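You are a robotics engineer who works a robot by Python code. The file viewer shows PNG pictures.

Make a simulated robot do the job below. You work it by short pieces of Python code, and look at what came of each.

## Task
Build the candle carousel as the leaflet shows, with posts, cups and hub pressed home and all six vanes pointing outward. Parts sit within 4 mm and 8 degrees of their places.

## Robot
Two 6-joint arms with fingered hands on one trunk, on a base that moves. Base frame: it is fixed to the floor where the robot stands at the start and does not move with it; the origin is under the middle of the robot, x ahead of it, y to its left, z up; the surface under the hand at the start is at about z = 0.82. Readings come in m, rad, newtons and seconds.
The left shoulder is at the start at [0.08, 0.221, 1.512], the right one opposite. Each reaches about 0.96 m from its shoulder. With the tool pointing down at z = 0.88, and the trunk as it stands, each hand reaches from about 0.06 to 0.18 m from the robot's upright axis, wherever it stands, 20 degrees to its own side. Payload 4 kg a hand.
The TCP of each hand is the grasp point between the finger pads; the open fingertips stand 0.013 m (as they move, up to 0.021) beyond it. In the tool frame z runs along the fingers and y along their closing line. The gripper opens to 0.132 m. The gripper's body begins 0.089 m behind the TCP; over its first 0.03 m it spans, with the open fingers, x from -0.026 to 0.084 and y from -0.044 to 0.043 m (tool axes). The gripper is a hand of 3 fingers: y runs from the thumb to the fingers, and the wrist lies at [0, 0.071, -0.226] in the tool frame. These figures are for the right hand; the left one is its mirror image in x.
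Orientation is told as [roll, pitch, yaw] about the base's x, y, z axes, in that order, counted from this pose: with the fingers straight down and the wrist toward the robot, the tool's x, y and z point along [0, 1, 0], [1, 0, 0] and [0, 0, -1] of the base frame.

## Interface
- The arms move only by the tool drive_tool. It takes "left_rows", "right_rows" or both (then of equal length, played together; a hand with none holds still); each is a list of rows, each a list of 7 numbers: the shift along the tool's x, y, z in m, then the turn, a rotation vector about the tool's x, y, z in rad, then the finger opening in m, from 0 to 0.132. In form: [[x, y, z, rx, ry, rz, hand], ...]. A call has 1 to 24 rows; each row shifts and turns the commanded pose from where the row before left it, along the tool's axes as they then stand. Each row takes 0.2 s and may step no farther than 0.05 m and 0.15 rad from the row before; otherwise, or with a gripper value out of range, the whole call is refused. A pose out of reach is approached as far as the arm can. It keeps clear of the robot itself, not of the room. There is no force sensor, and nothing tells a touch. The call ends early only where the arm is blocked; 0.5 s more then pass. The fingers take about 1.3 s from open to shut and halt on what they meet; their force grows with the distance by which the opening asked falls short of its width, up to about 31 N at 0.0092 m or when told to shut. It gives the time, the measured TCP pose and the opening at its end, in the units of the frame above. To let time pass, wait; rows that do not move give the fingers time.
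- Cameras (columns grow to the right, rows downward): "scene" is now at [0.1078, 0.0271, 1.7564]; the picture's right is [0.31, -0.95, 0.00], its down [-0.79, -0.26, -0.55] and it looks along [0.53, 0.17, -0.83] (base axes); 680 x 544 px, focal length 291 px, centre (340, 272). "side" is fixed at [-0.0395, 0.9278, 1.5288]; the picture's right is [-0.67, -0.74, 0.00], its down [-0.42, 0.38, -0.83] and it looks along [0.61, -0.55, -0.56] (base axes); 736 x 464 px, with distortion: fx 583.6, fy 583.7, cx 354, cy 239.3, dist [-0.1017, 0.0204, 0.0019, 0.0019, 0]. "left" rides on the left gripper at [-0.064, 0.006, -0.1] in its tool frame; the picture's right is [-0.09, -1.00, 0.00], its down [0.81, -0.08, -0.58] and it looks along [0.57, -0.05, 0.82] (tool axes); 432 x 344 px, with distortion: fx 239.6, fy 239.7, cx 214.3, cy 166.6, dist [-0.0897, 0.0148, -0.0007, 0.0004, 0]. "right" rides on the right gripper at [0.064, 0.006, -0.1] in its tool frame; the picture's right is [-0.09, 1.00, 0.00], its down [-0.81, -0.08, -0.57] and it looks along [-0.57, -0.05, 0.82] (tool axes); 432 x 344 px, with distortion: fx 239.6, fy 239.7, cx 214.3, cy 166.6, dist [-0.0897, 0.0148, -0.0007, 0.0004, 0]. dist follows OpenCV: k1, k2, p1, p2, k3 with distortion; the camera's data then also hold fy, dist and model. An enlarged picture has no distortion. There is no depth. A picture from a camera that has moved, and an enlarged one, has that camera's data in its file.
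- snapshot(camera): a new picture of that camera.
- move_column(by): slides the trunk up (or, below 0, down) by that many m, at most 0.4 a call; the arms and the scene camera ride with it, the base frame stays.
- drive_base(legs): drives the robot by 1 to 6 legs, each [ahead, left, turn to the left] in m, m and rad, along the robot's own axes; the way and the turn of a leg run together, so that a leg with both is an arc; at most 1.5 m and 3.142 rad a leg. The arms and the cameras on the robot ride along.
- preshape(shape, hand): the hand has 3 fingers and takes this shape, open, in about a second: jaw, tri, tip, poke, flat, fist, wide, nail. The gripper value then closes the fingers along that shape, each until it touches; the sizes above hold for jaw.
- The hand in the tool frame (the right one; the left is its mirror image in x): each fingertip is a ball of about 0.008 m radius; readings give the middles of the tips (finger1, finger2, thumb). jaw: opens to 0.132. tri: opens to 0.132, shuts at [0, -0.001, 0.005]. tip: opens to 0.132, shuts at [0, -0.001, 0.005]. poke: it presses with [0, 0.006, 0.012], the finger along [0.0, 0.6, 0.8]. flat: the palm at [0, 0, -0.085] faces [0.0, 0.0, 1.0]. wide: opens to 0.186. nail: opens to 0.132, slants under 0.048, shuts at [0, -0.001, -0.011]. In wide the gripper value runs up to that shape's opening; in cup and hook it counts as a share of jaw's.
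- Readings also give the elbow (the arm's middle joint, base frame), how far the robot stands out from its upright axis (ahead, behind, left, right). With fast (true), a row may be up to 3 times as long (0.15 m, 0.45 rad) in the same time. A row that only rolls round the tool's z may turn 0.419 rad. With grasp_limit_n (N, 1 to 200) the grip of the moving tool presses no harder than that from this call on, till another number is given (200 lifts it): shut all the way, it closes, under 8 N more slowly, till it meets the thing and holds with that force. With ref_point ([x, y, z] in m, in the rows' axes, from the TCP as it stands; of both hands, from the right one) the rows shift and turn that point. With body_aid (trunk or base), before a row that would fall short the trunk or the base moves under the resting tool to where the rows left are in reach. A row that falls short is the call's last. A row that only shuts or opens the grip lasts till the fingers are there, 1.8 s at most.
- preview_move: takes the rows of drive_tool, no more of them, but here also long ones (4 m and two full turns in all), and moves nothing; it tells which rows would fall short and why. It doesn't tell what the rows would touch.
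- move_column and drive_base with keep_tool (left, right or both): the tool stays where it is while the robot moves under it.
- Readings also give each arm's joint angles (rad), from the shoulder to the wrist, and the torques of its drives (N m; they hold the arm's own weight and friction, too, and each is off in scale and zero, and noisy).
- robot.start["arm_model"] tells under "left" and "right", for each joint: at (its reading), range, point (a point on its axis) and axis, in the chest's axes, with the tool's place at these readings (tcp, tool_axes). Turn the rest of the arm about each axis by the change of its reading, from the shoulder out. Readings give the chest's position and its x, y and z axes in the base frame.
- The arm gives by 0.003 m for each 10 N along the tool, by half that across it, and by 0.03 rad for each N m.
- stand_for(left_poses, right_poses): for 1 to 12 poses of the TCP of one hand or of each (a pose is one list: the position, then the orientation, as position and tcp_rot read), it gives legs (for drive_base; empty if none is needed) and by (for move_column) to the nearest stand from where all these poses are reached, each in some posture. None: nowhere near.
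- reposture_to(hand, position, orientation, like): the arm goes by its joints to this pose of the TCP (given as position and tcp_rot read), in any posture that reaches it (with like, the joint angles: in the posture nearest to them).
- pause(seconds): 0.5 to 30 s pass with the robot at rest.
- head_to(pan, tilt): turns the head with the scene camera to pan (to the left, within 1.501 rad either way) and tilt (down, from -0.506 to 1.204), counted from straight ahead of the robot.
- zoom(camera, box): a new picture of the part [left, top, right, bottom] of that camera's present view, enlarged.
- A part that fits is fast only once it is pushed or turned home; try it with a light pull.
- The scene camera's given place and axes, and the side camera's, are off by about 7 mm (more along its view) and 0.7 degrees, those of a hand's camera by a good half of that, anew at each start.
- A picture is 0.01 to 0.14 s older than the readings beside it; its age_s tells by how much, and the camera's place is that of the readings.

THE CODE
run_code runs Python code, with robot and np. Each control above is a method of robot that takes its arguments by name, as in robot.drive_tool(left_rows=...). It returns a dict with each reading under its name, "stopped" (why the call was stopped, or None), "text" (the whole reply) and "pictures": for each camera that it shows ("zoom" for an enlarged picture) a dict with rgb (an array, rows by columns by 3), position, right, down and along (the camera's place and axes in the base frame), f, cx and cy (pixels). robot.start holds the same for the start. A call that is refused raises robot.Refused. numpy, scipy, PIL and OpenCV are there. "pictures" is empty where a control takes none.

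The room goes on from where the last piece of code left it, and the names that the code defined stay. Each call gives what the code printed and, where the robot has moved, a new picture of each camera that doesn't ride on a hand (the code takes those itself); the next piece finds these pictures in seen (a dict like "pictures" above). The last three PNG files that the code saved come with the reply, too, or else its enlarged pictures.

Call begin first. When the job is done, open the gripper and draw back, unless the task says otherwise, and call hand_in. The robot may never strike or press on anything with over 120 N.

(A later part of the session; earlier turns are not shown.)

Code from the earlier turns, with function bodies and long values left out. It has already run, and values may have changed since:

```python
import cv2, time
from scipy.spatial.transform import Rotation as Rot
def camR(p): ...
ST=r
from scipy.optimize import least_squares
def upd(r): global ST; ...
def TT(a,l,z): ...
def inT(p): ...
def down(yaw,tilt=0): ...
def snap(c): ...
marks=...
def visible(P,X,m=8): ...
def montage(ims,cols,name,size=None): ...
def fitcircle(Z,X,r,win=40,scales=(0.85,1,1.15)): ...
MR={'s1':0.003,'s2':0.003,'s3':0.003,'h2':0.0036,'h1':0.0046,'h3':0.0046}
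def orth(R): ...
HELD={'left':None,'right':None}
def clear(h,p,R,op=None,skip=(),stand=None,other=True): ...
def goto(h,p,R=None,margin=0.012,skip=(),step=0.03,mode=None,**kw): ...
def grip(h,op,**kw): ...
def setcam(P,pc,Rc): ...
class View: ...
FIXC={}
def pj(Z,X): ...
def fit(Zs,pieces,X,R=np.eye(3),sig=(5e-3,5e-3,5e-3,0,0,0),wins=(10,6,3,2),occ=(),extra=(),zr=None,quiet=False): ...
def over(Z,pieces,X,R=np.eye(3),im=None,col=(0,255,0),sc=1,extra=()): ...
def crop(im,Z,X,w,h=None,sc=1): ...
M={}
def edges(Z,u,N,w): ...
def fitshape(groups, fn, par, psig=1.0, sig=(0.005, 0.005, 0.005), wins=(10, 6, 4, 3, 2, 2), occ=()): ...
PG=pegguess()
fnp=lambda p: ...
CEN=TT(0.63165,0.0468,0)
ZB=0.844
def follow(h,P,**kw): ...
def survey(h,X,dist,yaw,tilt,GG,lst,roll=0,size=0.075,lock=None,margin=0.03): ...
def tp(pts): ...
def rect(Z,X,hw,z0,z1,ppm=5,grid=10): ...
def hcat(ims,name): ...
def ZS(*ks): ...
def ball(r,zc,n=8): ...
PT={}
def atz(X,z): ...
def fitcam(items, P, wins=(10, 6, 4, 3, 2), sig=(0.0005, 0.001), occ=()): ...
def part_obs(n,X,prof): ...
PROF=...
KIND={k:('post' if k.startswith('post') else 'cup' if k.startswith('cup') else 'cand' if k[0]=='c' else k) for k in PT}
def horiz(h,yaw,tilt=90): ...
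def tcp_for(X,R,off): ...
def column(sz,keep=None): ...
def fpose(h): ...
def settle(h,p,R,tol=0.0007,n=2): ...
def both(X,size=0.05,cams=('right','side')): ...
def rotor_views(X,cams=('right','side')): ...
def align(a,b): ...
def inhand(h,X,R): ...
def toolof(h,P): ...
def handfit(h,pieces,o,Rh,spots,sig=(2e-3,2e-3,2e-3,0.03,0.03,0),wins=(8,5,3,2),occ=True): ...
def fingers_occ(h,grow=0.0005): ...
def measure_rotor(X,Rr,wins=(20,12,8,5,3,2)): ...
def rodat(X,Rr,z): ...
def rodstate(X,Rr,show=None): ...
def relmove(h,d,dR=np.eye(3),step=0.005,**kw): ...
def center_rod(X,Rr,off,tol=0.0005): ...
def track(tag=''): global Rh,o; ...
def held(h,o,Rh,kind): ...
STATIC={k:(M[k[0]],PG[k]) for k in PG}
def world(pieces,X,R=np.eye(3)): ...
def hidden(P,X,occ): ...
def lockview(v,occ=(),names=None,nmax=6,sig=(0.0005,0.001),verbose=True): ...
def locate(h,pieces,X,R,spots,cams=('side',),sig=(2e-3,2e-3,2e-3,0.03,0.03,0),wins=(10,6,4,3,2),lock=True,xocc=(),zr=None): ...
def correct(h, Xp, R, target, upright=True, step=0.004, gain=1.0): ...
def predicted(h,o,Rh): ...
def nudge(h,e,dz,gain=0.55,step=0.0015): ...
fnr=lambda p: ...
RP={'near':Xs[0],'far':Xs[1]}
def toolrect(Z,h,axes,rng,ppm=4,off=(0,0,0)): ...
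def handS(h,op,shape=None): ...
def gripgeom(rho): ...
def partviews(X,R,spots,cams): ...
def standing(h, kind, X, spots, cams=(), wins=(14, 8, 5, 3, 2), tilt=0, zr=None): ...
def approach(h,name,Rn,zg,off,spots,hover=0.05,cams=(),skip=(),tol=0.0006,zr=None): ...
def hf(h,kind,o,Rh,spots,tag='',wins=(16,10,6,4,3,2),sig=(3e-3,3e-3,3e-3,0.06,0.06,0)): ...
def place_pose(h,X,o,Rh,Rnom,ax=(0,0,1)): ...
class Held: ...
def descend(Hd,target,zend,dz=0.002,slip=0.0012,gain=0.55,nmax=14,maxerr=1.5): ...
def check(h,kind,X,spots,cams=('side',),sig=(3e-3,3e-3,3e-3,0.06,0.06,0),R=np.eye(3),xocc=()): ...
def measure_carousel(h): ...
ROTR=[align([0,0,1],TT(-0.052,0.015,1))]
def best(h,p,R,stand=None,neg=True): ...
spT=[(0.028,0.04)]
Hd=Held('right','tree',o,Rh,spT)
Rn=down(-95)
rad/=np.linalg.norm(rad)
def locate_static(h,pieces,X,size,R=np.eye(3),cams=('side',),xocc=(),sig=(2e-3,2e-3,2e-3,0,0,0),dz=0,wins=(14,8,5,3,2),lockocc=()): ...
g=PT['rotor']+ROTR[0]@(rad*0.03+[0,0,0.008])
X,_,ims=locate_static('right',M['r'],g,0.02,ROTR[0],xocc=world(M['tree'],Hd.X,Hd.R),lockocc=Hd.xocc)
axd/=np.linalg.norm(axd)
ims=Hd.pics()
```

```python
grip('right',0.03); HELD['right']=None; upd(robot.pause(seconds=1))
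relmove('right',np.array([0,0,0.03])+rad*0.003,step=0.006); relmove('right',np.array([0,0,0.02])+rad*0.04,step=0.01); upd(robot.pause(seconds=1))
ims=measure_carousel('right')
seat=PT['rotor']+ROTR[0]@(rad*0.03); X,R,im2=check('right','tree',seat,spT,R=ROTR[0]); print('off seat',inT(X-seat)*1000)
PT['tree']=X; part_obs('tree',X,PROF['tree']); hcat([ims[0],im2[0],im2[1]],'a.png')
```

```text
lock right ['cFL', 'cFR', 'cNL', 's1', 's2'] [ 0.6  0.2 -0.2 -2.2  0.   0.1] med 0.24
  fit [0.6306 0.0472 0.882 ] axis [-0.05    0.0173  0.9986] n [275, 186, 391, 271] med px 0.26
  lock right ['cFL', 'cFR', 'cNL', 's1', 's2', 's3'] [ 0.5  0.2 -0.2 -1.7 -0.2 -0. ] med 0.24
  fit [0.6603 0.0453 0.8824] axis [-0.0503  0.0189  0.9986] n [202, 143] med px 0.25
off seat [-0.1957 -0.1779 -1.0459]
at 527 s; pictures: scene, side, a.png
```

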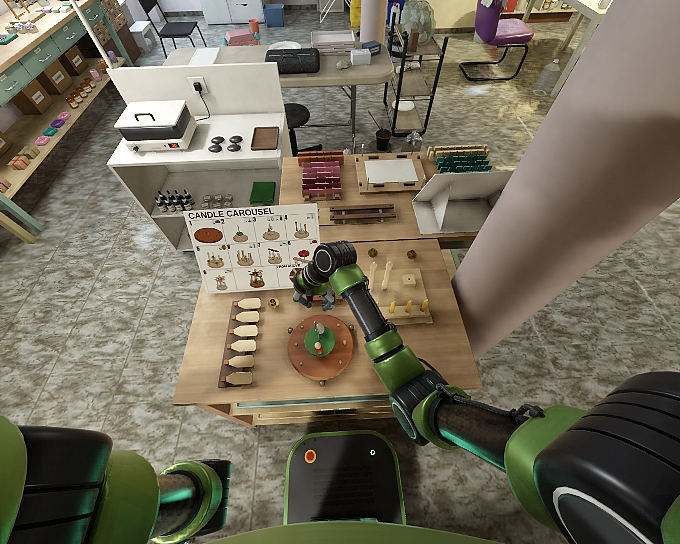

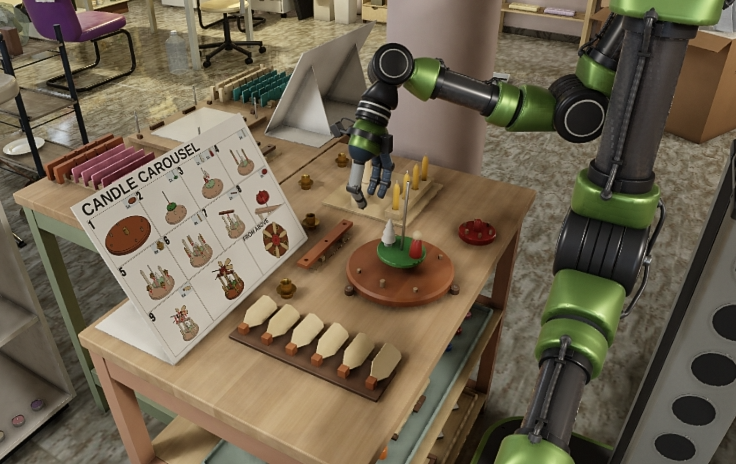

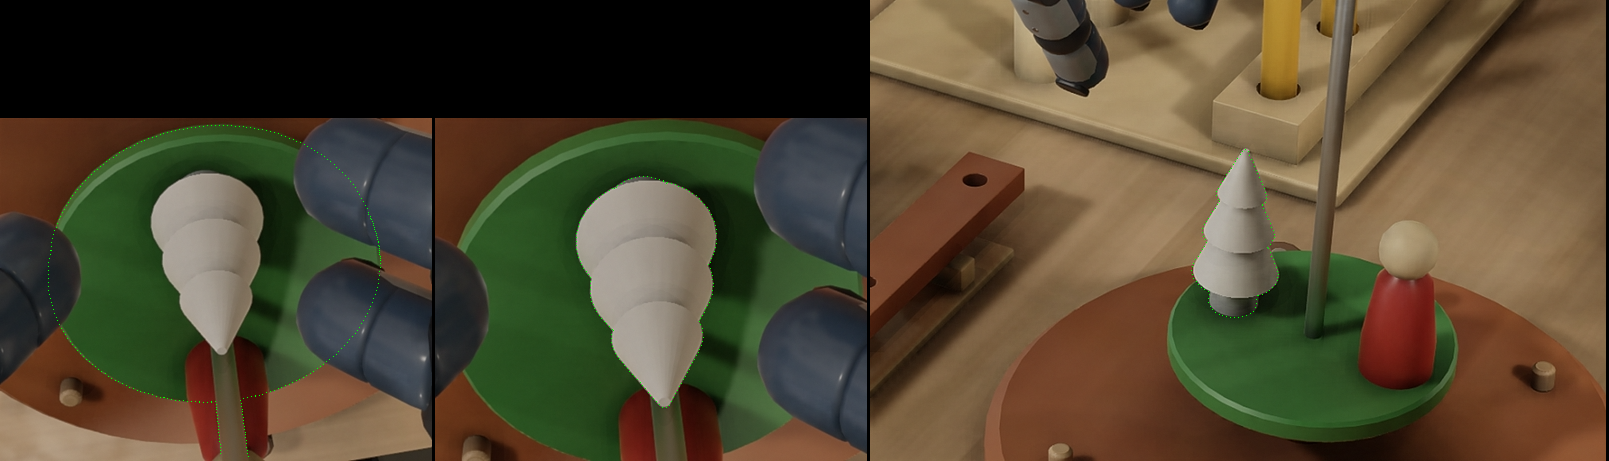

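```python
op,yc=gripgeom(0.0188); offP=np.array([0,yc,0.0047]); print(op,yc)
def scan(h,Xg,off,op,yaws,skip=(),tilt=0,stand=None):
    out=[]
    for y in yaws:
        R=down(y,tilt); p=tcp_for(Xg,R,off); c=clear(h,p,R,op,skip=skip,stand=stand,other=stand is None)[0]
        out.append(f'{y}:{best(h,p,R,stand)[0]:.2f}/{c[0]*1000:.0f}{c[1][:7]}')
    print('  ',' '.join(out))
ys=range(-60,-166,-15)
for nm,X,sk in [('post2',PT['post2'],('post2',)),('post1',PT['post1'],('post',)),('pL',atz(PG['pL'],ZB),()),('pR',atz(PG['pR'],ZB),())]:
    print(nm); scan('right',X+[0,0,0.141],offP,0.034,ys,sk)
```

```text
0.016672042012100433 0.0021639789939497823
post2
   -60:0.01/5post1#0 -75:0.14/-3post1#0 -90:0.28/-6post1#1 -105:0.42/-3post1#0 -120:0.56/5post1#0 -135:0.67/14post1#0 -150:0.39/23post1#0 -165:0.09/30post1#0
post1
   -60:0.07/94c1#0 -75:0.19/99c1#0 -90:0.33/93c1#0 -105:0.48/88c1#1 -120:0.62/84c1#1 -135:0.58/81c1#1 -150:0.29/80c1#1 -165:-0.02/80c1#1
pL
   -60:0.28/20rotor#s -75:0.42/11rotor#s -90:0.56/10rotor#s -105:0.45/10rotor#s -120:0.17/12rotor#s -135:-0.13/22rotor#s -150:0.15/35rotor#s -165:0.36/45rotor#s
pR
   -60:0.04/24rotor#s -75:0.19/15rotor#s -90:0.35/14rotor#s -105:0.50/21rotor#s -120:0.46/33rotor#s -135:0.18/46rotor#s -150:-0.12/57rotor#s -165:0.14/63rotor#s
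at 527 s; pictures: none, as the robot has not moved
```

```python
goto('right',TT(0.76,-0.04,1.07),down(-110))
spP=[(0.025,0.04),(0.135,0.04)]
X,Zs,o,Rh=approach('right','post2',down(-140),0.141,offP,spP,hover=0.055,cams=('side',))
hcat([over(Z,M['post'],X) for Z in Zs]+[both(X+[0,0,0.12],0.09,('side',))[0]['rgb']],'a.png')
```

```text
seen [ 0.8314 -0.1834  0.8276] shift [ 0.4337 -0.2677 -0.4254]
  grip err [ 1.5764 -2.5912 -0.3313] tool tilt [-0.0014 -0.0062]
  grip err [ 0.8247 -0.23   -0.2133] tool tilt [-0.0009  0.001 ]
  grip err [ 1.0265 -0.1919  0.5127] tool tilt [-0.0007  0.0011]
  grip err [ 0.1231 -0.6369  0.2927] tool tilt [-0.0001  0.0011]
at 533 s; pictures: scene, side, a.png
```

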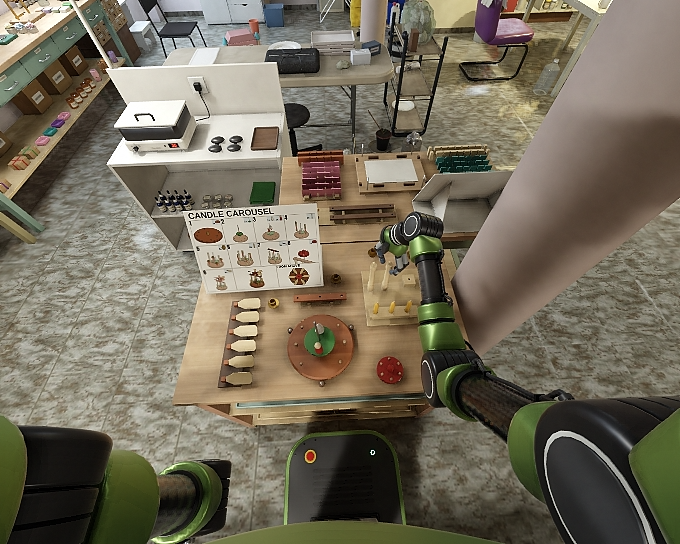

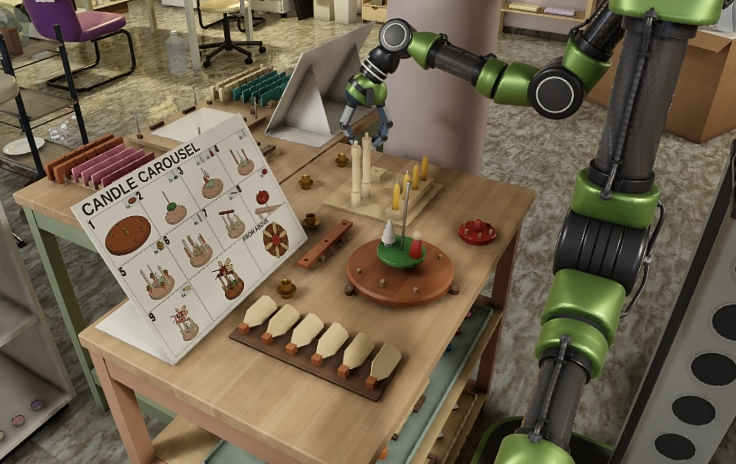

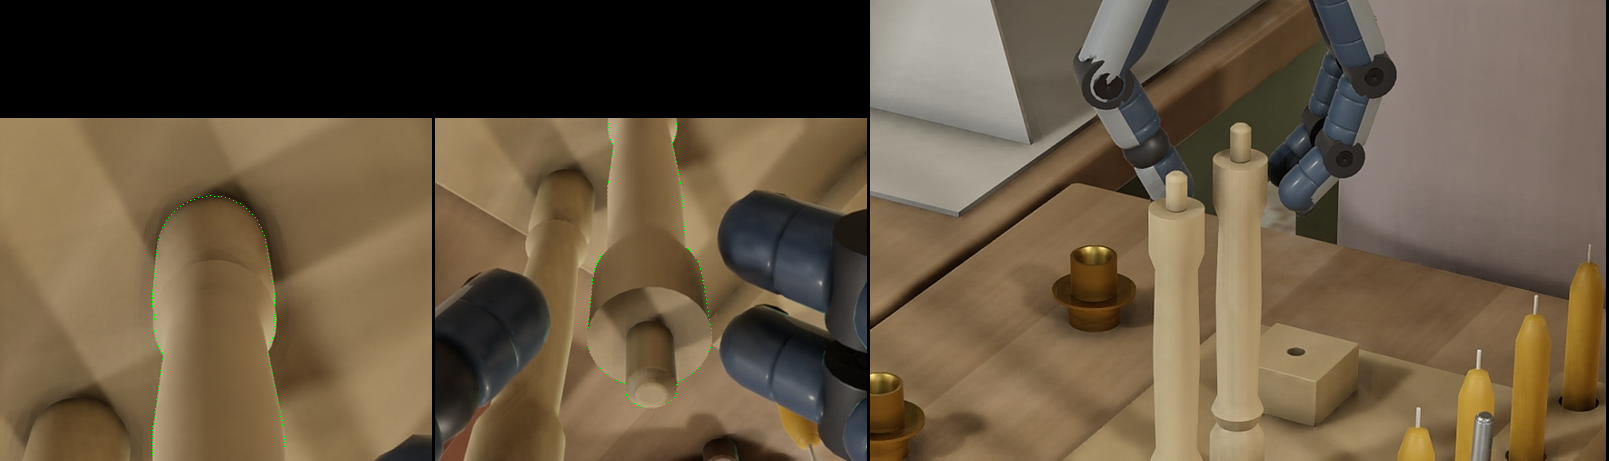

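```python
Hd=Held('right','post',o,Rh,spP)
grip('right',0.022); upd(robot.pause(seconds=0.5)); Hd.see('near',lock=False)
grip('right',0.012,grasp_limit_n=12); upd(robot.pause(seconds=0.5)); Hd.see('closed',lock=False,wins=(20,12,8,5,3,2)); print(ST['right_fingertips'])
part_obs('post2',None,None)
for dz in (0.005,0.008,0.01):
    relmove('right',[0,0,dz],step=0.0025); Hd.see('lifted',lock=False,wins=(24,12,8,5,3,2))
hcat(Hd.pics(),'a.png')
```

```text
near     t=534.9 part [ 0.8315 -0.1835  0.8273] tilt [ 0.1 -0. ] | in hand [ -0.    2.6 145.2] [ 0.001 -0.002 -1.   ] op 0.0224 locks 0
closed   t=536.6 part [ 0.8323 -0.1834  0.8281] tilt [-0.1 -0.4] | in hand [  0.5   1.7 144.3] [ 0.002  0.005 -1.   ] op 0.0157 locks 0
[[0.0118, 0.0144, 0.0046], [-0.012, 0.0147, 0.0043], [-0.0009, -0.0151, 0.0027]]
lifted   t=537.4 part [ 0.8323 -0.1837  0.8325] tilt [-0.1 -0.7] | in hand [  0.2   1.  143.9] [ 0.007  0.01  -1.   ] op 0.0157 locks 0
lifted   t=538.5 part [ 0.836  -0.1824  0.8414] tilt [-1.4 -0.7] | in hand [  1.6  -1.1 144.7] [-0.008  0.025 -1.   ] op 0.0157 locks 0
lifted   t=539.6 part [ 0.8357 -0.1828  0.8517] tilt [-1.4 -0.9] | in hand [  2.   -1.4 143.6] [-0.004  0.027 -1.   ] op 0.0157 locks 0
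at 540 s; pictures: scene, side, a.png
```

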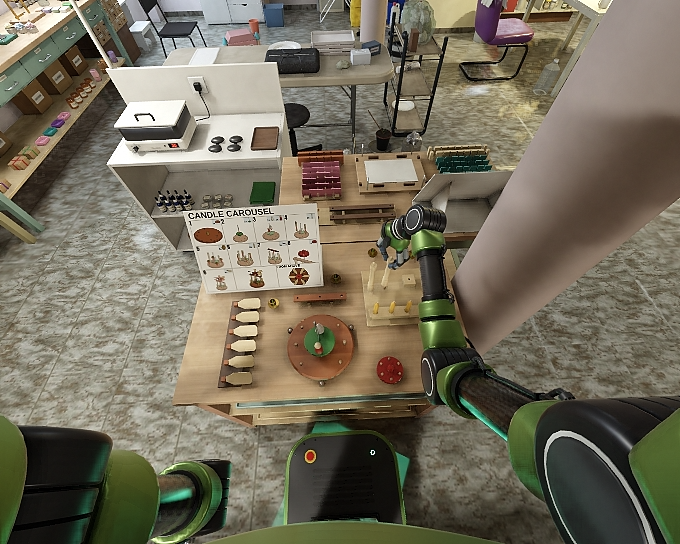

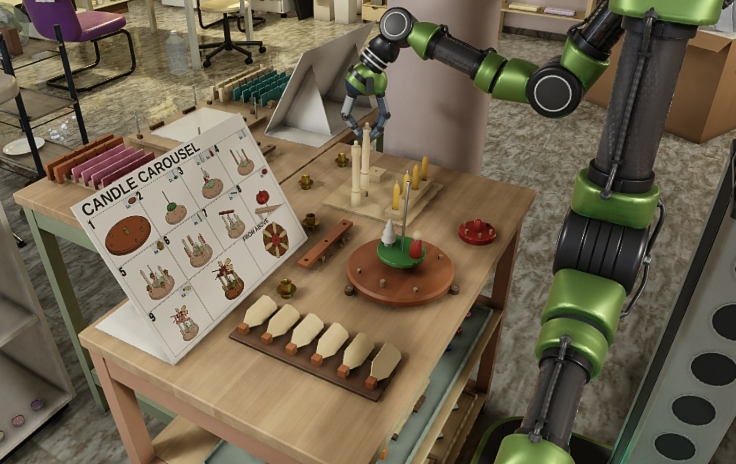

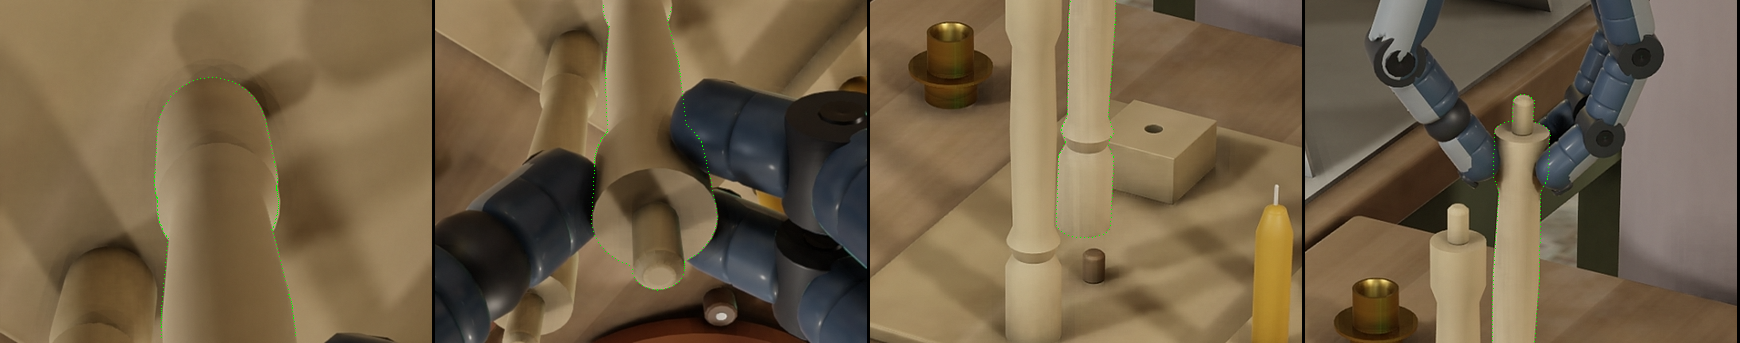

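```python
def caro_occ(): return world(M['rotor'],PT['rotor'],ROTR[0])+sum([world(M[KIND[k]],PT[k]) for k in PT if k!='rotor' and np.linalg.norm((PT[k]-CEN)[:2])<0.11],[])
Hd.xocc=caro_occ()
Hd.to(TT(0.832,-0.19,0.94),down(-140),step=0.02); Hd.to(TT(0.75,-0.17,0.94),down(-125),step=0.02); Hd.to(TT(0.73,0.10,0.93),down(-80),step=0.025); Hd.see('carried',wins=(24,12,8,5,3,2))
Rn=down(-68); Hd.to(PG['pL']+TT(0.0,0.006,0.04),Rn,step=0.015); Hd.see('hover',wins=(24,12,8,5,3,2))
Hd.to(PG['pL']+[0,0,0.006],Rn,step=0.008,margin=0.004); Hd.see()
Hd.center(PG['pL']+[0,0,0.002]); hcat(Hd.pics(),'a.png')
```

```text
carried  t=545.3 part [0.731  0.0989 0.9306] tilt [-0.3  0.5] | in hand [  2.1   0.7 144.5] [-0.006  0.012 -1.   ] op 0.0144 locks 4
hover    t=547.4 part [0.6319 0.1252 0.8991] tilt [0.1 0.2] | in hand [  1.9   0.7 145.6] [-0.011  0.011 -1.   ] op 0.0144 locks 4
Traceback (most recent call last):
  File "code91", line 6, in <module>
    Hd.to(PG['pL']+[0,0,0.006],Rn,step=0.008,margin=0.004); Hd.see()
    ~~~~~^^^^^^^^^^^^^^^^^^^^^^^^^^^^^^^^^^^^^^^^^^^^^^^^^
  File "code70", line 26, in to
    p,R=place_pose(s.h,X,s.o,s.Rh,Rnom,ax); return goto(s.h,p,R,**kw)
                                                   ~~~~^^^^^^^^^^^^^^
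  File "code26", line 82, in goto
    raise Exception(f'no safe path {info}')
Exception: no safe path [('l', (0.0016, 'pegpL'), np.float64(0.233), np.float64(0.01)), ('j', (0.0016, 'pegpL'), np.float64(0.233), np.float64(0.06))]
at 547 s; pictures: scene, side, 1765_zoom.png, 1767_zoom.png, 1768_zoom.png
```

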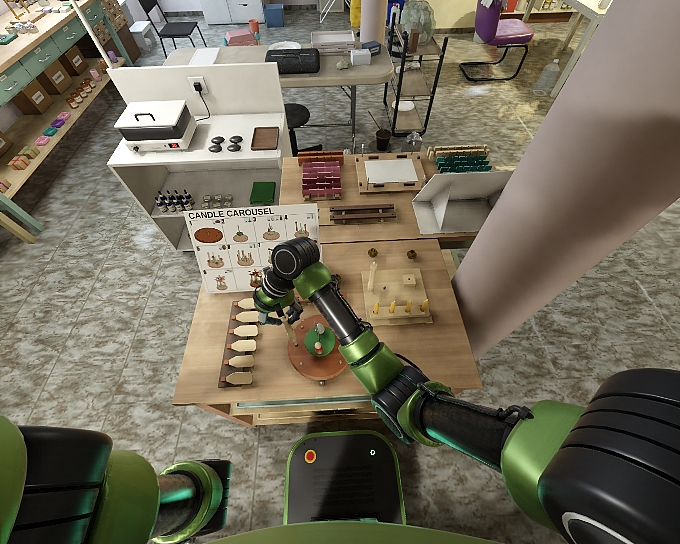

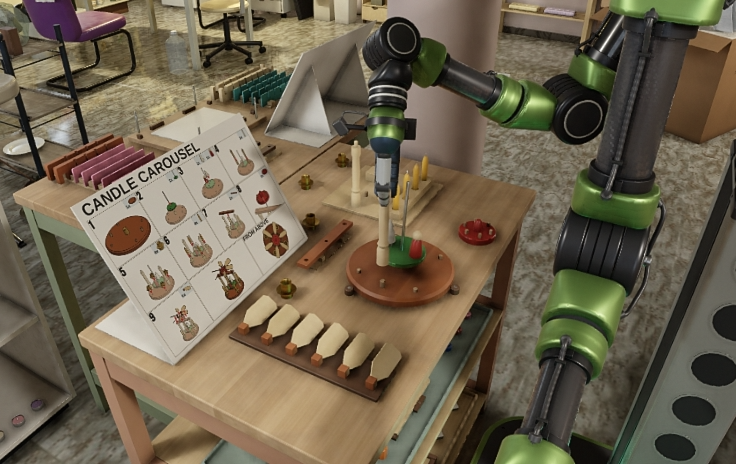

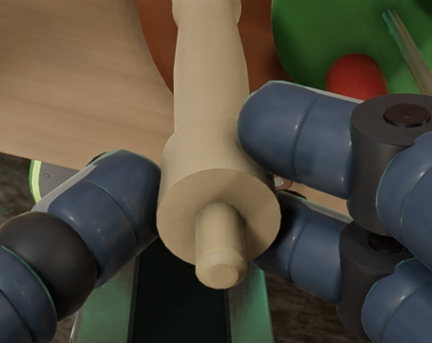

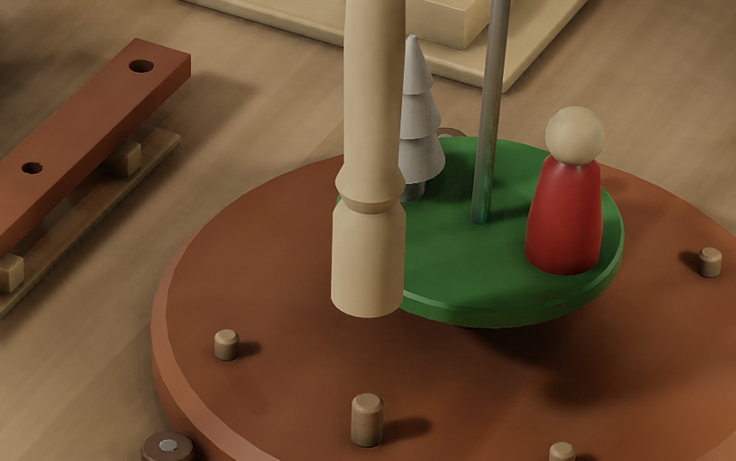

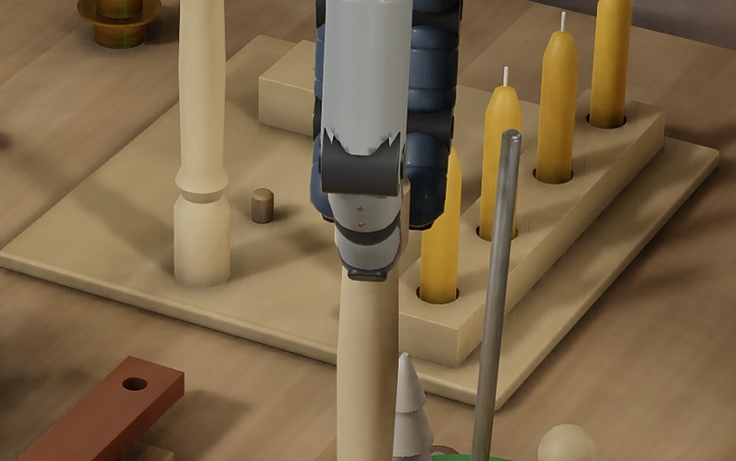

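```python
Hd.to(PG['pL']+[0,0,0.006],Rn,step=0.008,margin=0.004,skip=('pegpL',)); Hd.see()
Hd.center(PG['pL']+[0,0,0.002]); ims=Hd.pics()
if np.hypot(*Hd.err(PG['pL'])[:2])<0.7: print(descend(Hd,PG['pL'],ZB,dz=0.0025,slip=0.0015))
hcat([ims[0],ims[2]]+[Hd.pics()[i] for i in(0,2)],'a.png')
```

```text
t=548.8 part [0.6299 0.1232 0.8638] tilt [ 0.3 -0.1] | in hand [  2.    0.6 145.5] [-0.011  0.012 -1.   ] op 0.0144 locks 4
centre   t=549.5 part [0.6318 0.1226 0.8608] tilt [ 0.3 -0.2] | in hand [  1.9   0.6 145.6] [-0.012  0.012 -1.   ] op 0.0144 locks 4
   err [ 0.0763 -0.234   0.5986]
down     t=550.0 part [0.6317 0.1235 0.8592] tilt [ 0.2 -0.2] | in hand [  1.9   0.6 145.6] [-0.011  0.012 -1.   ] op 0.0144 locks 4
down     t=550.7 part [0.6317 0.1228 0.8555] tilt [ 0.3 -0.2] | in hand [  2.    0.6 145.2] [-0.009  0.012 -1.   ] op 0.0144 locks 4
down     t=551.6 part [0.6317 0.1223 0.8527] tilt [ 0.3 -0.2] | in hand [  2.1   0.5 145.3] [-0.011  0.013 -1.   ] op 0.0144 locks 4
down     t=552.4 part [0.6314 0.1224 0.8503] tilt [ 0.3 -0.2] | in hand [  2.    0.6 145.2] [-0.01   0.012 -1.   ] op 0.0144 locks 4
down     t=553.3 part [0.6314 0.1229 0.8479] tilt [0.3 0.1] | in hand [  1.7   1.2 145.1] [-0.006  0.008 -1.   ] op 0.0144 locks 4
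down     t=554.1 part [0.6312 0.1229 0.8454] tilt [0.2 0.2] | in hand [  2.3   1.6 145.2] [-0.011  0.005 -1.   ] op 0.0144 locks 4
down     t=554.7 part [0.6312 0.1228 0.845 ] tilt [ 0.3 -0.2] | in hand [  3.2   1.1 145.1] [-0.018  0.008 -1.   ] op 0.0144 locks 4
down     t=555.3 part [0.6311 0.1228 0.8431] tilt [ 0.7 -0.2] | in hand [  2.3   0.6 145.1] [-0.011  0.012 -1.   ] op 0.0144 locks 4
there
at 555 s; pictures: scene, side, a.png
```

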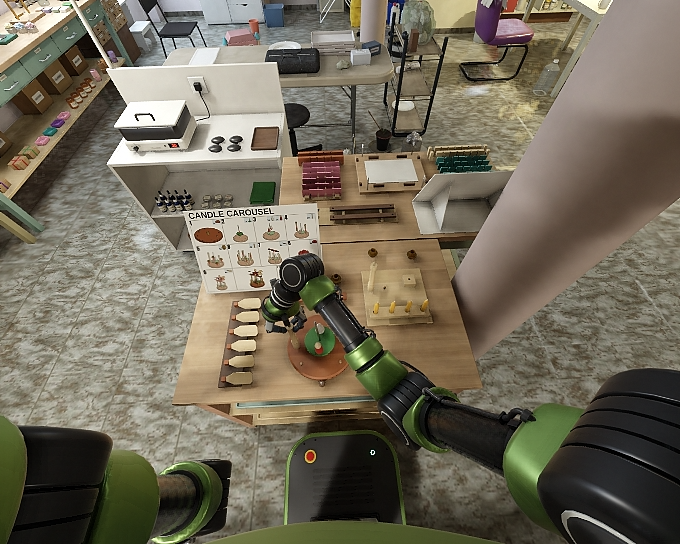

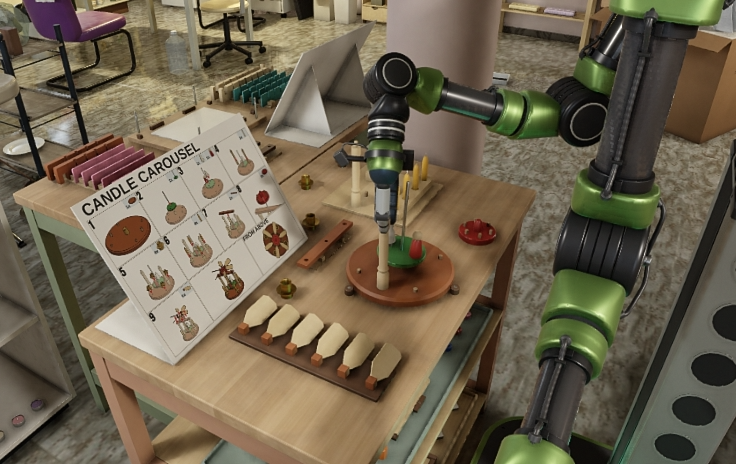

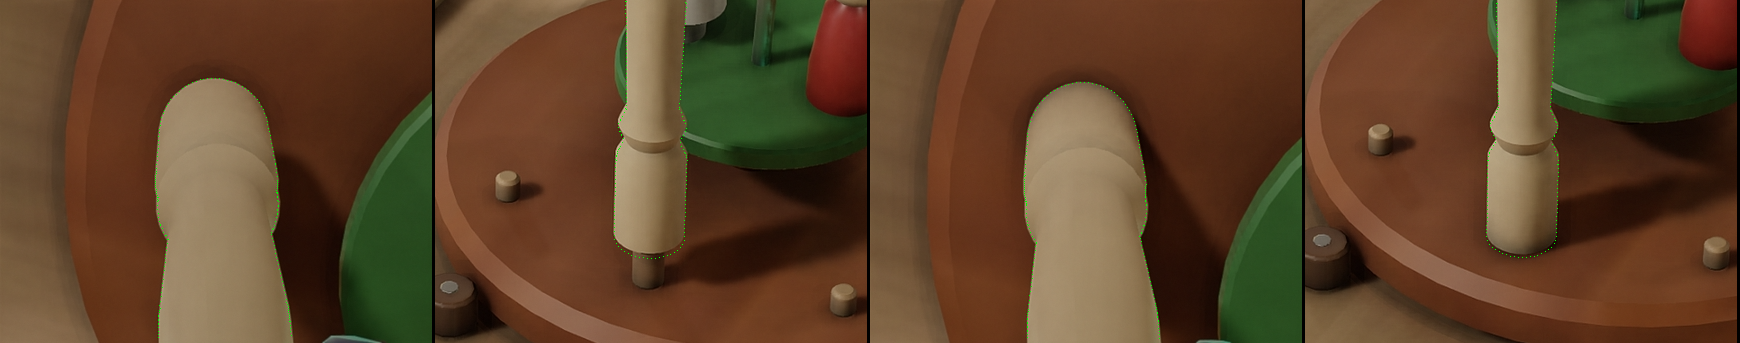

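```python
def tq(h): return np.array(ST[h+'_joint torques'])
for i in range(5):
    Hd.step(PG['pL'],-0.0015,0.0); Hd.see('press'); print('      tcp z %.4f'%Hd.t[2],tq('right'))
Z=both(atz(PG['pL'],0.85),0.02,('side',))[0]; hcat([Hd.pics()[i] for i in(0,1,2)]+[cv2.resize(crop(Z['rgb'],Z,atz(PG['pL'],0.85),140),(420,420),interpolation=cv2.INTER_CUBIC)],'a.png')
```

```text
press    t=555.8 part [0.6312 0.1228 0.8426] tilt [ 0.6 -0.1] | in hand [  2.3   1.  144.7] [-0.011  0.01  -1.   ] op 0.0145 locks 4
      tcp z 0.9873 [ 0.19 12.   -0.32  6.72  0.34  0.21 -0.02]
press    t=556.6 part [0.6315 0.1226 0.8426] tilt [0.1 0.1] | in hand [  3.1   1.3 143.9] [-0.017  0.005 -1.   ] op 0.0156 locks 4
      tcp z 0.9866 [ 0.79 11.74 -0.14  5.43  0.14  0.2  -0.06]
press    t=557.4 part [0.6315 0.1226 0.8427] tilt [0.2 0. ] | in hand [  3.    1.6 143.6] [-0.016  0.005 -1.   ] op 0.0147 locks 4
      tcp z 0.9863 [ 0.61 12.3   0.62  5.53 -0.29  0.4  -0.38]
press    t=558.0 part [0.6314 0.1226 0.8424] tilt [0.2 0.1] | in hand [  2.7   1.5 143.4] [-0.016  0.004 -1.   ] op 0.0159 locks 4
      tcp z 0.9858 [ 0.63 12.17 -0.6   4.56 -0.16  0.54 -0.38]
press    t=558.3 part [0.6315 0.1226 0.8424] tilt [0.2 0.1] | in hand [  2.7   1.6 143.1] [-0.016  0.004 -1.   ] op 0.0159 locks 4
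      tcp z 0.9855 [ 1.04 10.37  0.17  4.12 -0.38  0.57 -0.48]
at 558 s; pictures: scene, side, a.png
```

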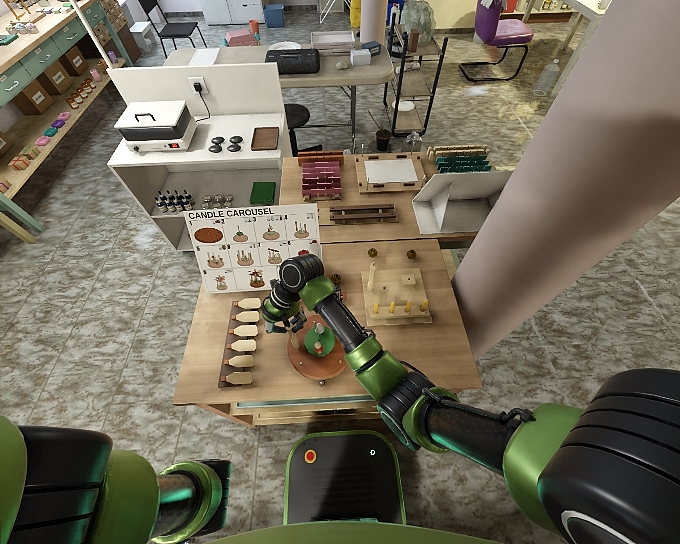

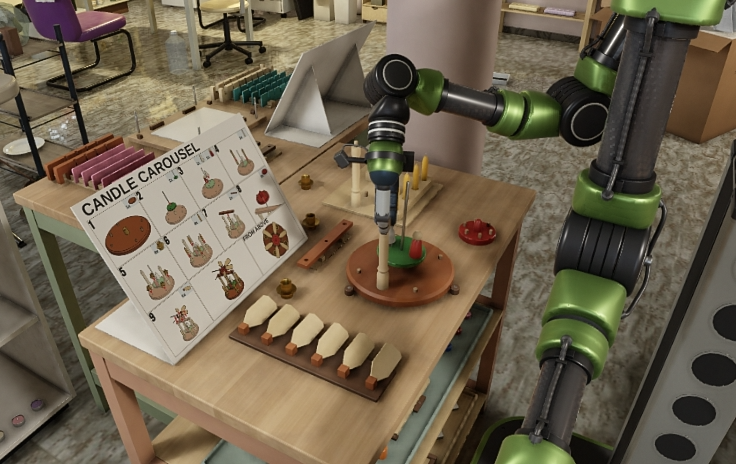

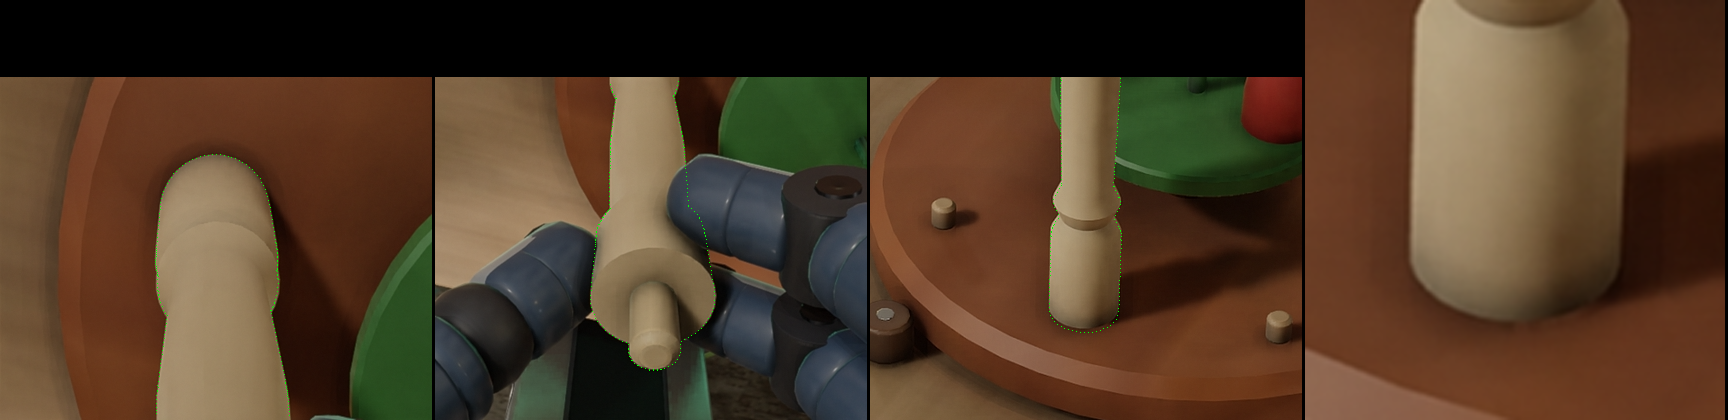

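```python
for i in range(2):
    Hd.step(PG['pL'],-0.0015,0.0); Hd.see('press'); print('      tcp z %.4f'%Hd.t[2],tq('right'))
relmove('right',[0,0,0.006],step=0.002); Hd.see('eased'); print('      tcp z %.4f'%Hd.t[2],tq('right'))
grip('right',0.022); grip('right',0.0135,grasp_limit_n=3); upd(robot.pause(seconds=0.5)); Hd.see('light'); print('      tcp z %.4f'%Hd.t[2],ST['right_fingertips'])
for i in range(3):
    relmove('right',[0,0,0.002],step=0.002); Hd.see('pull'); print('      tcp z %.4f'%Hd.t[2],tq('right'))
    if Hd.X[2]>0.8437: break
hcat(Hd.pics(),'a.png')
```

```text
press    t=558.7 part [0.6315 0.1225 0.8419] tilt [0.2 0.3] | in hand [  2.5   1.9 142.3] [-0.013  0.002 -1.   ] op 0.0159 locks 4
      tcp z 0.9843 [ 0.77  9.62  0.46  3.48 -0.46  0.61 -0.5 ]
press    t=559.3 part [0.6316 0.1224 0.8416] tilt [0.1 0.6] | in hand [  2.3   2.1 141.2] [-0.01 -0.   -1.  ] op 0.0161 locks 4
      tcp z 0.9827 [ 1.34  7.73  0.07  4.28 -0.54  0.53 -0.37]
eased    t=560.3 part [0.6315 0.1226 0.8427] tilt [0.1 0.1] | in hand [  2.8   1.4 141.8] [-0.015  0.006 -1.   ] op 0.0158 locks 4
      tcp z 0.9846 [ 0.09 12.44 -0.05  6.53  0.51  0.41 -0.26]
light    t=562.8 part [0.6315 0.1226 0.8426] tilt [0.1 0.1] | in hand [  2.8   1.6 140.9] [-0.016  0.004 -1.   ] op 0.0158 locks 4
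      tcp z 0.9835 [[0.0117, 0.0157, 0.0057], [-0.0118, 0.0149, 0.0052], [0.0004, -0.0162, 0.004]]
pull     t=563.5 part [0.6315 0.1226 0.8428] tilt [0.2 0.1] | in hand [  3.    1.5 142. ] [-0.016  0.005 -1.   ] op 0.0153 locks 4
      tcp z 0.9848 [ 0.61 14.8   0.22  7.64  0.52  0.04  0.11]
pull     t=564.3 part [0.6316 0.1227 0.8433] tilt [0.1 0. ] | in hand [  3.2   1.5 143.8] [-0.013  0.005 -1.   ] op 0.0152 locks 4
      tcp z 0.9871 [ 0.6  15.85 -0.51  7.64  0.57  0.13 -0.07]
pull     t=564.8 part [0.6316 0.1227 0.843 ] tilt [ 0.1 -0. ] | in hand [  3.2   1.6 146.4] [-0.016  0.005 -1.   ] op 0.0153 locks 4
      tcp z 0.9894 [-0.06 14.5  -0.79  6.88  0.63  0.19 -0.03]
at 565 s; pictures: scene, side, a.png
```

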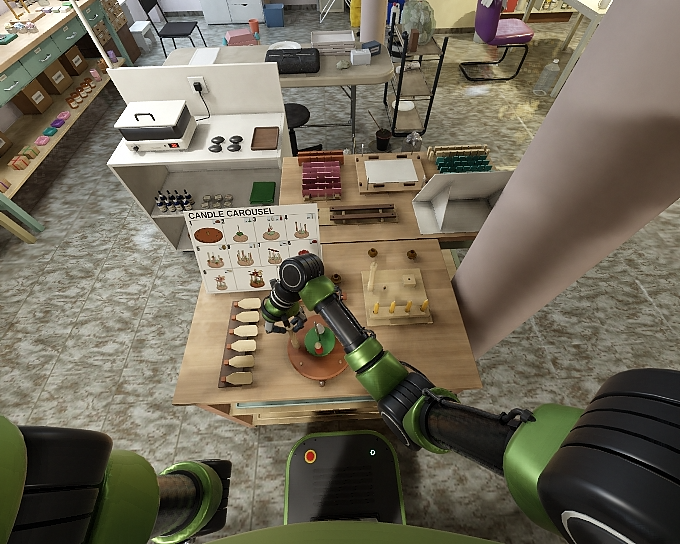

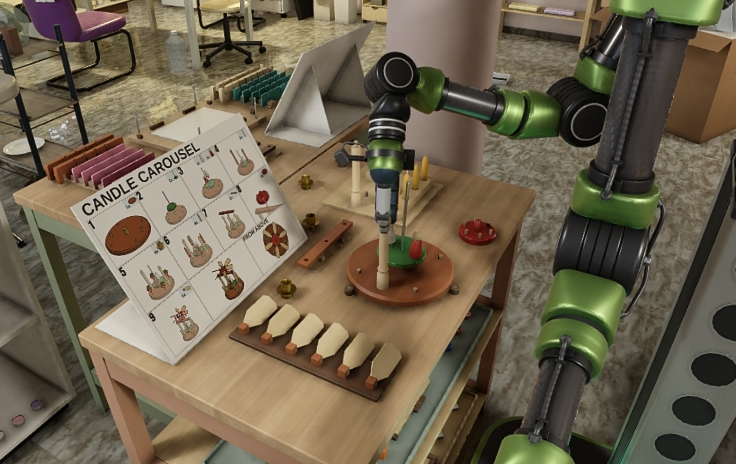

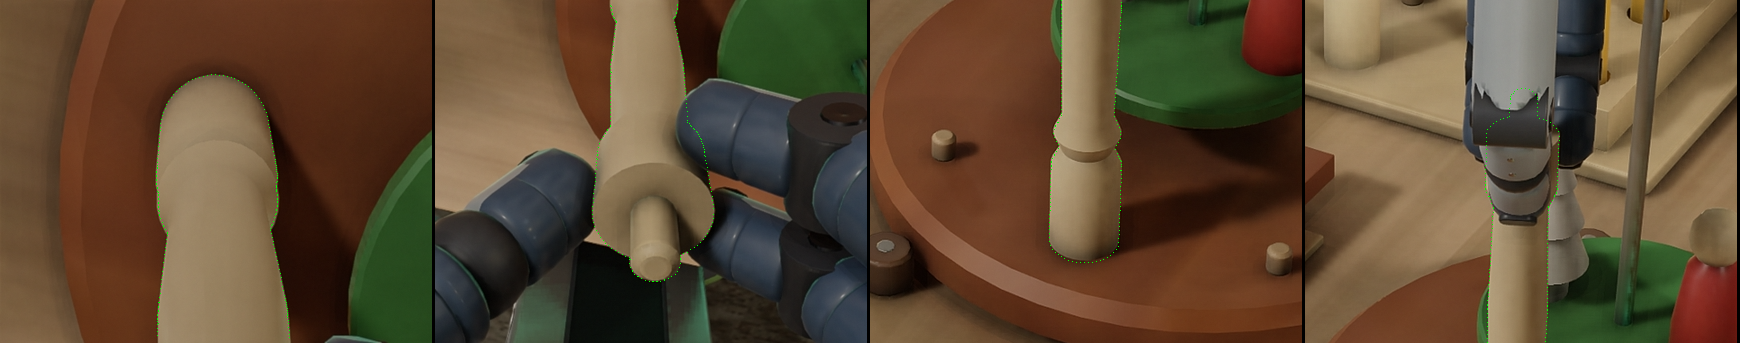

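```python
def release(Hd,name,op,up=0.04,step=0.008):
    grip(Hd.h,op); HELD[Hd.h]=None; relmove(Hd.h,[0,0,up],step=step)
    PT[name]=Hd.X.copy(); part_obs(name,PT[name],PROF[KIND[name]])
release(Hd,'post2',0.03,0.06); STATIC.pop('pL')
goto('right',TT(0.74,0.03,1.09),down(-100))
X,Zs,o,Rh=approach('right','post1',down(-120),0.141,offP,spP,hover=0.06,cams=('side',))
Hd=Held('right','post',o,Rh,spP)
grip('right',0.022); upd(robot.pause(seconds=0.5))
grip('right',0.012,grasp_limit_n=12); upd(robot.pause(seconds=0.5)); Hd.see('closed',lock=False,wins=(20,12,8,5,3,2))
part_obs('post1',None,None)
for dz in (0.005,0.008,0.01):
    relmove('right',[0,0,dz],step=0.0025); Hd.see('lifted',lock=False,wins=(24,12,8,5,3,2))
hcat(Hd.pics(),'a.png')
```

```text
seen [ 0.8317 -0.1341  0.8273] shift [ 0.7957 -0.9158 -0.8296]
  grip err [-2.2217 -0.4068  1.2343] tool tilt [ 0.0065 -0.0071]
  grip err [-1.0255 -0.4827  1.0695] tool tilt [-0.0034  0.0015]
  grip err [ 0.0786 -0.2206  0.0752] tool tilt [-0.0022  0.0005]
closed   t=578.4 part [ 0.8323 -0.1331  0.8252] tilt [-0.3  0. ] | in hand [ -0.7   1.9 147.3] [-0.006  0.003 -1.   ] op 0.0144 locks 0
lifted   t=579.4 part [ 0.8324 -0.1326  0.8304] tilt [-0.5 -0.3] | in hand [ -0.4   1.2 147.1] [-0.008  0.008 -1.   ] op 0.0144 locks 0
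lifted   t=580.8 part [ 0.8333 -0.1305  0.8397] tilt [-0.8 -1.2] | in hand [  0.2  -1.  145.8] [-0.004  0.025 -1.   ] op 0.0135 locks 0
lifted   t=582.0 part [ 0.8323 -0.1341  0.8504] tilt [-0.1 -0.3] | in hand [  0.    1.5 145.5] [-0.     0.006 -1.   ] op 0.0135 locks 0
at 582 s; pictures: scene, side, a.png
```

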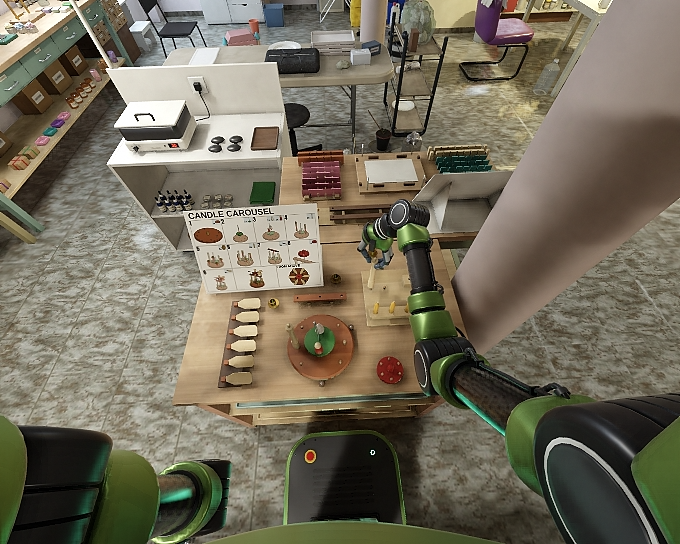

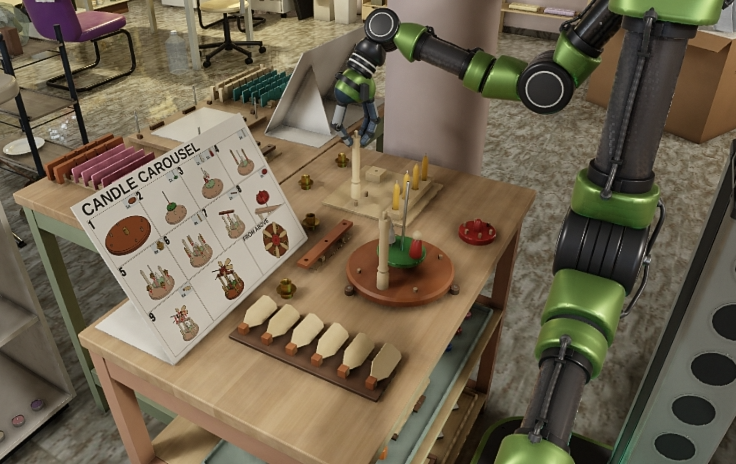

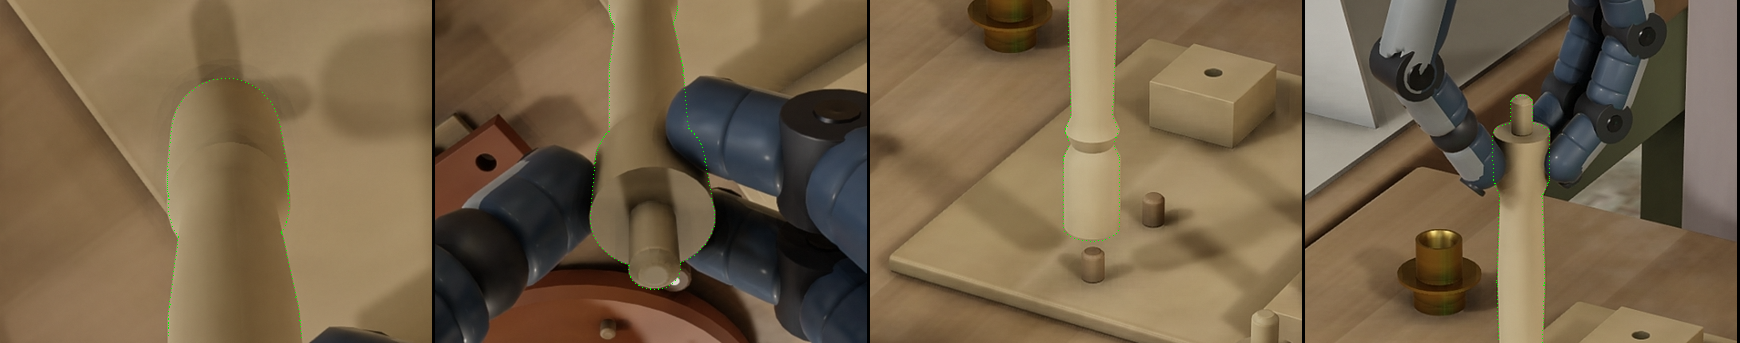

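```python
Hd.xocc=caro_occ()
Hd.to(TT(0.82,-0.12,0.94),down(-120),step=0.02)
v=View('scene'); ob=[]; ims=[]
for k in ['s1','s2','s3','h1','h2','h3']:
    Z=v.z(marks[k],57); c,rr,sc=fitcircle(Z,marks[k],MR[k],win=36,scales=(1,)); ob.append((marks[k],(c-[Z['cx'],Z['cy']])/Z['f'])); print(k,(c-pj(Z,marks[k])[0]).round(1),round(rr/MR[k],2),round(sc,2))
    im=Z['rgb'].copy(); cv2.circle(im,tuple(np.round(c).astype(int)),1,(0,255,0),-1); ims.append(crop(im,Z,marks[k],140))
montage(ims,6,'a.png')
```

```text
s1 [ 3.3 33.1] 0.78 0.77
s2 [ 9.1 31.7] 1.0 1.05
s3 [14.6 20.4] 0.7 0.96
h1 [ 5.6 31.1] 0.98 1.4
h2 [ 6.6 29.4] 0.91 1.54
h3 [ 7.7 28.7] 0.97 1.27
at 583 s; pictures: scene, side, a.png
```

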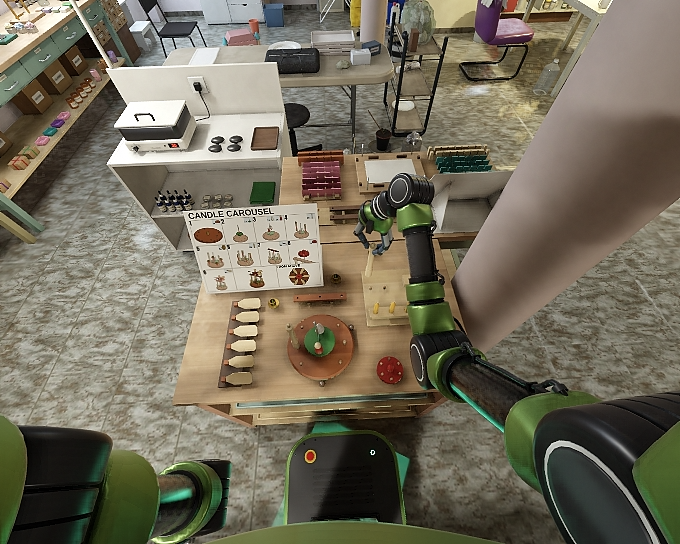

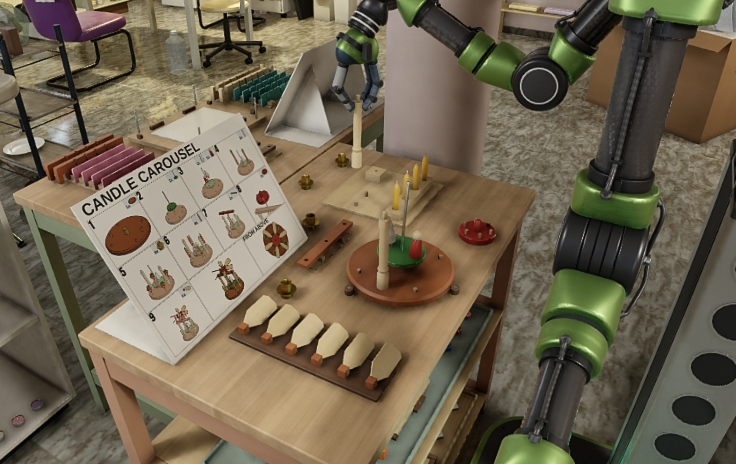

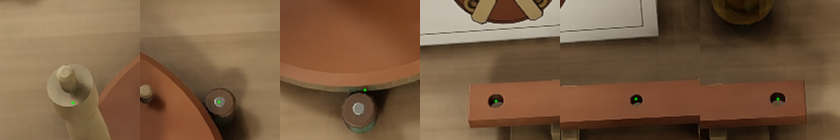

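```python
P0=snap('scene'); p0=np.array(P0['position']); Rc=orth(camR(P0)); good=[ob[i] for i in(1,3,4,5)]
def f(x):
    R=Rc@Rot.from_rotvec(x[3:]).as_matrix(); o=[]
    for X,ab in good: w=R.T@(X-p0-Rc@x[:3]); o+=list((w[:2]/w[2]-ab)/0.0006)
    return np.r_[o,x[:3]/0.008,x[3:]/0.012]
x=least_squares(f,np.zeros(6),x_scale=1e-3).x; FIXC['scene']=(x[:3],Rot.from_rotvec(x[3:]).as_matrix()); print(x)
v=View('scene')
items=[(v.z(X,57),pcs,X) for pcs,X in [STATIC[k] for k in('pR','cFR','cNL','cNR','s2','s3')]+[(M['cup'],PT['cup2']),(M['post'],PT['post2']),(M['cand'],PT['c1']),(M['cand'],PT['c3'])]]
pc,R,x,med=fitcam(items,v.P,sig=(0.008,0.012)); print(x,med); FIXC['scene']=(Rc.T@(pc-p0),Rc.T@R); print(FIXC['scene'][0])
montage([crop(over(setcam(Z,pc,R),pcs,X),setcam(Z,pc,R),X,170) for Z,pcs,X in items],10,'b.png')
Rn=down(-115); Hd.cams=('side','scene')
Hd.to(TT(0.68,-0.06,0.93),Rn,step=0.02); Hd.to(PG['pR']+TT(0,-0.004,0.03),Rn,step=0.015); Hd.see('hover',wins=(24,12,8,5,3,2))
Hd.to(PG['pR']+[0,0,0.006],Rn,step=0.008,margin=0.004,skip=('pegpR',)); Hd.see()
Hd.center(PG['pR']+[0,0,0.002]); montage(Hd.pics(),3,'a.png')
```

```text
[-0.0012 -0.0058  0.0069  0.0106 -0.0028  0.0052]
[-0.7749 -4.1586 -4.6979  3.6448 -3.8045  0.5822] 0.279550841764535
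[ 0.0026 -0.0017  0.0099]
hover    t=587.3 part [ 0.6306 -0.0318  0.8879] tilt [-0.5 -0.4] | in hand [  1.1   0.4 144.9] [-0.005  0.013 -1.   ] op 0.0142 locks 7
         t=588.4 part [ 0.6309 -0.0278  0.8648] tilt [-0.   0.1] | in hand [  1.3   0.4 144.9] [-0.006  0.013 -1.   ] op 0.0142 locks 7
centre   t=589.1 part [ 0.6325 -0.0296  0.8619] tilt [-0.  0.] | in hand [  1.3   0.4 145. ] [-0.006  0.013 -1.   ] op 0.0142 locks 7
centre   t=589.7 part [ 0.6321 -0.0293  0.8602] tilt [-0.  0.] | in hand [  1.3   0.4 145. ] [-0.006  0.013 -1.   ] op 0.0142 locks 7
centre   t=590.2 part [ 0.6312 -0.0294  0.8605] tilt [-0.  0.] | in hand [  1.3   0.4 144.9] [-0.006  0.013 -1.   ] op 0.0142 locks 7
   err [-0.4203 -0.0437  0.0361]
at 590 s; pictures: scene, side, b.png, a.png
```

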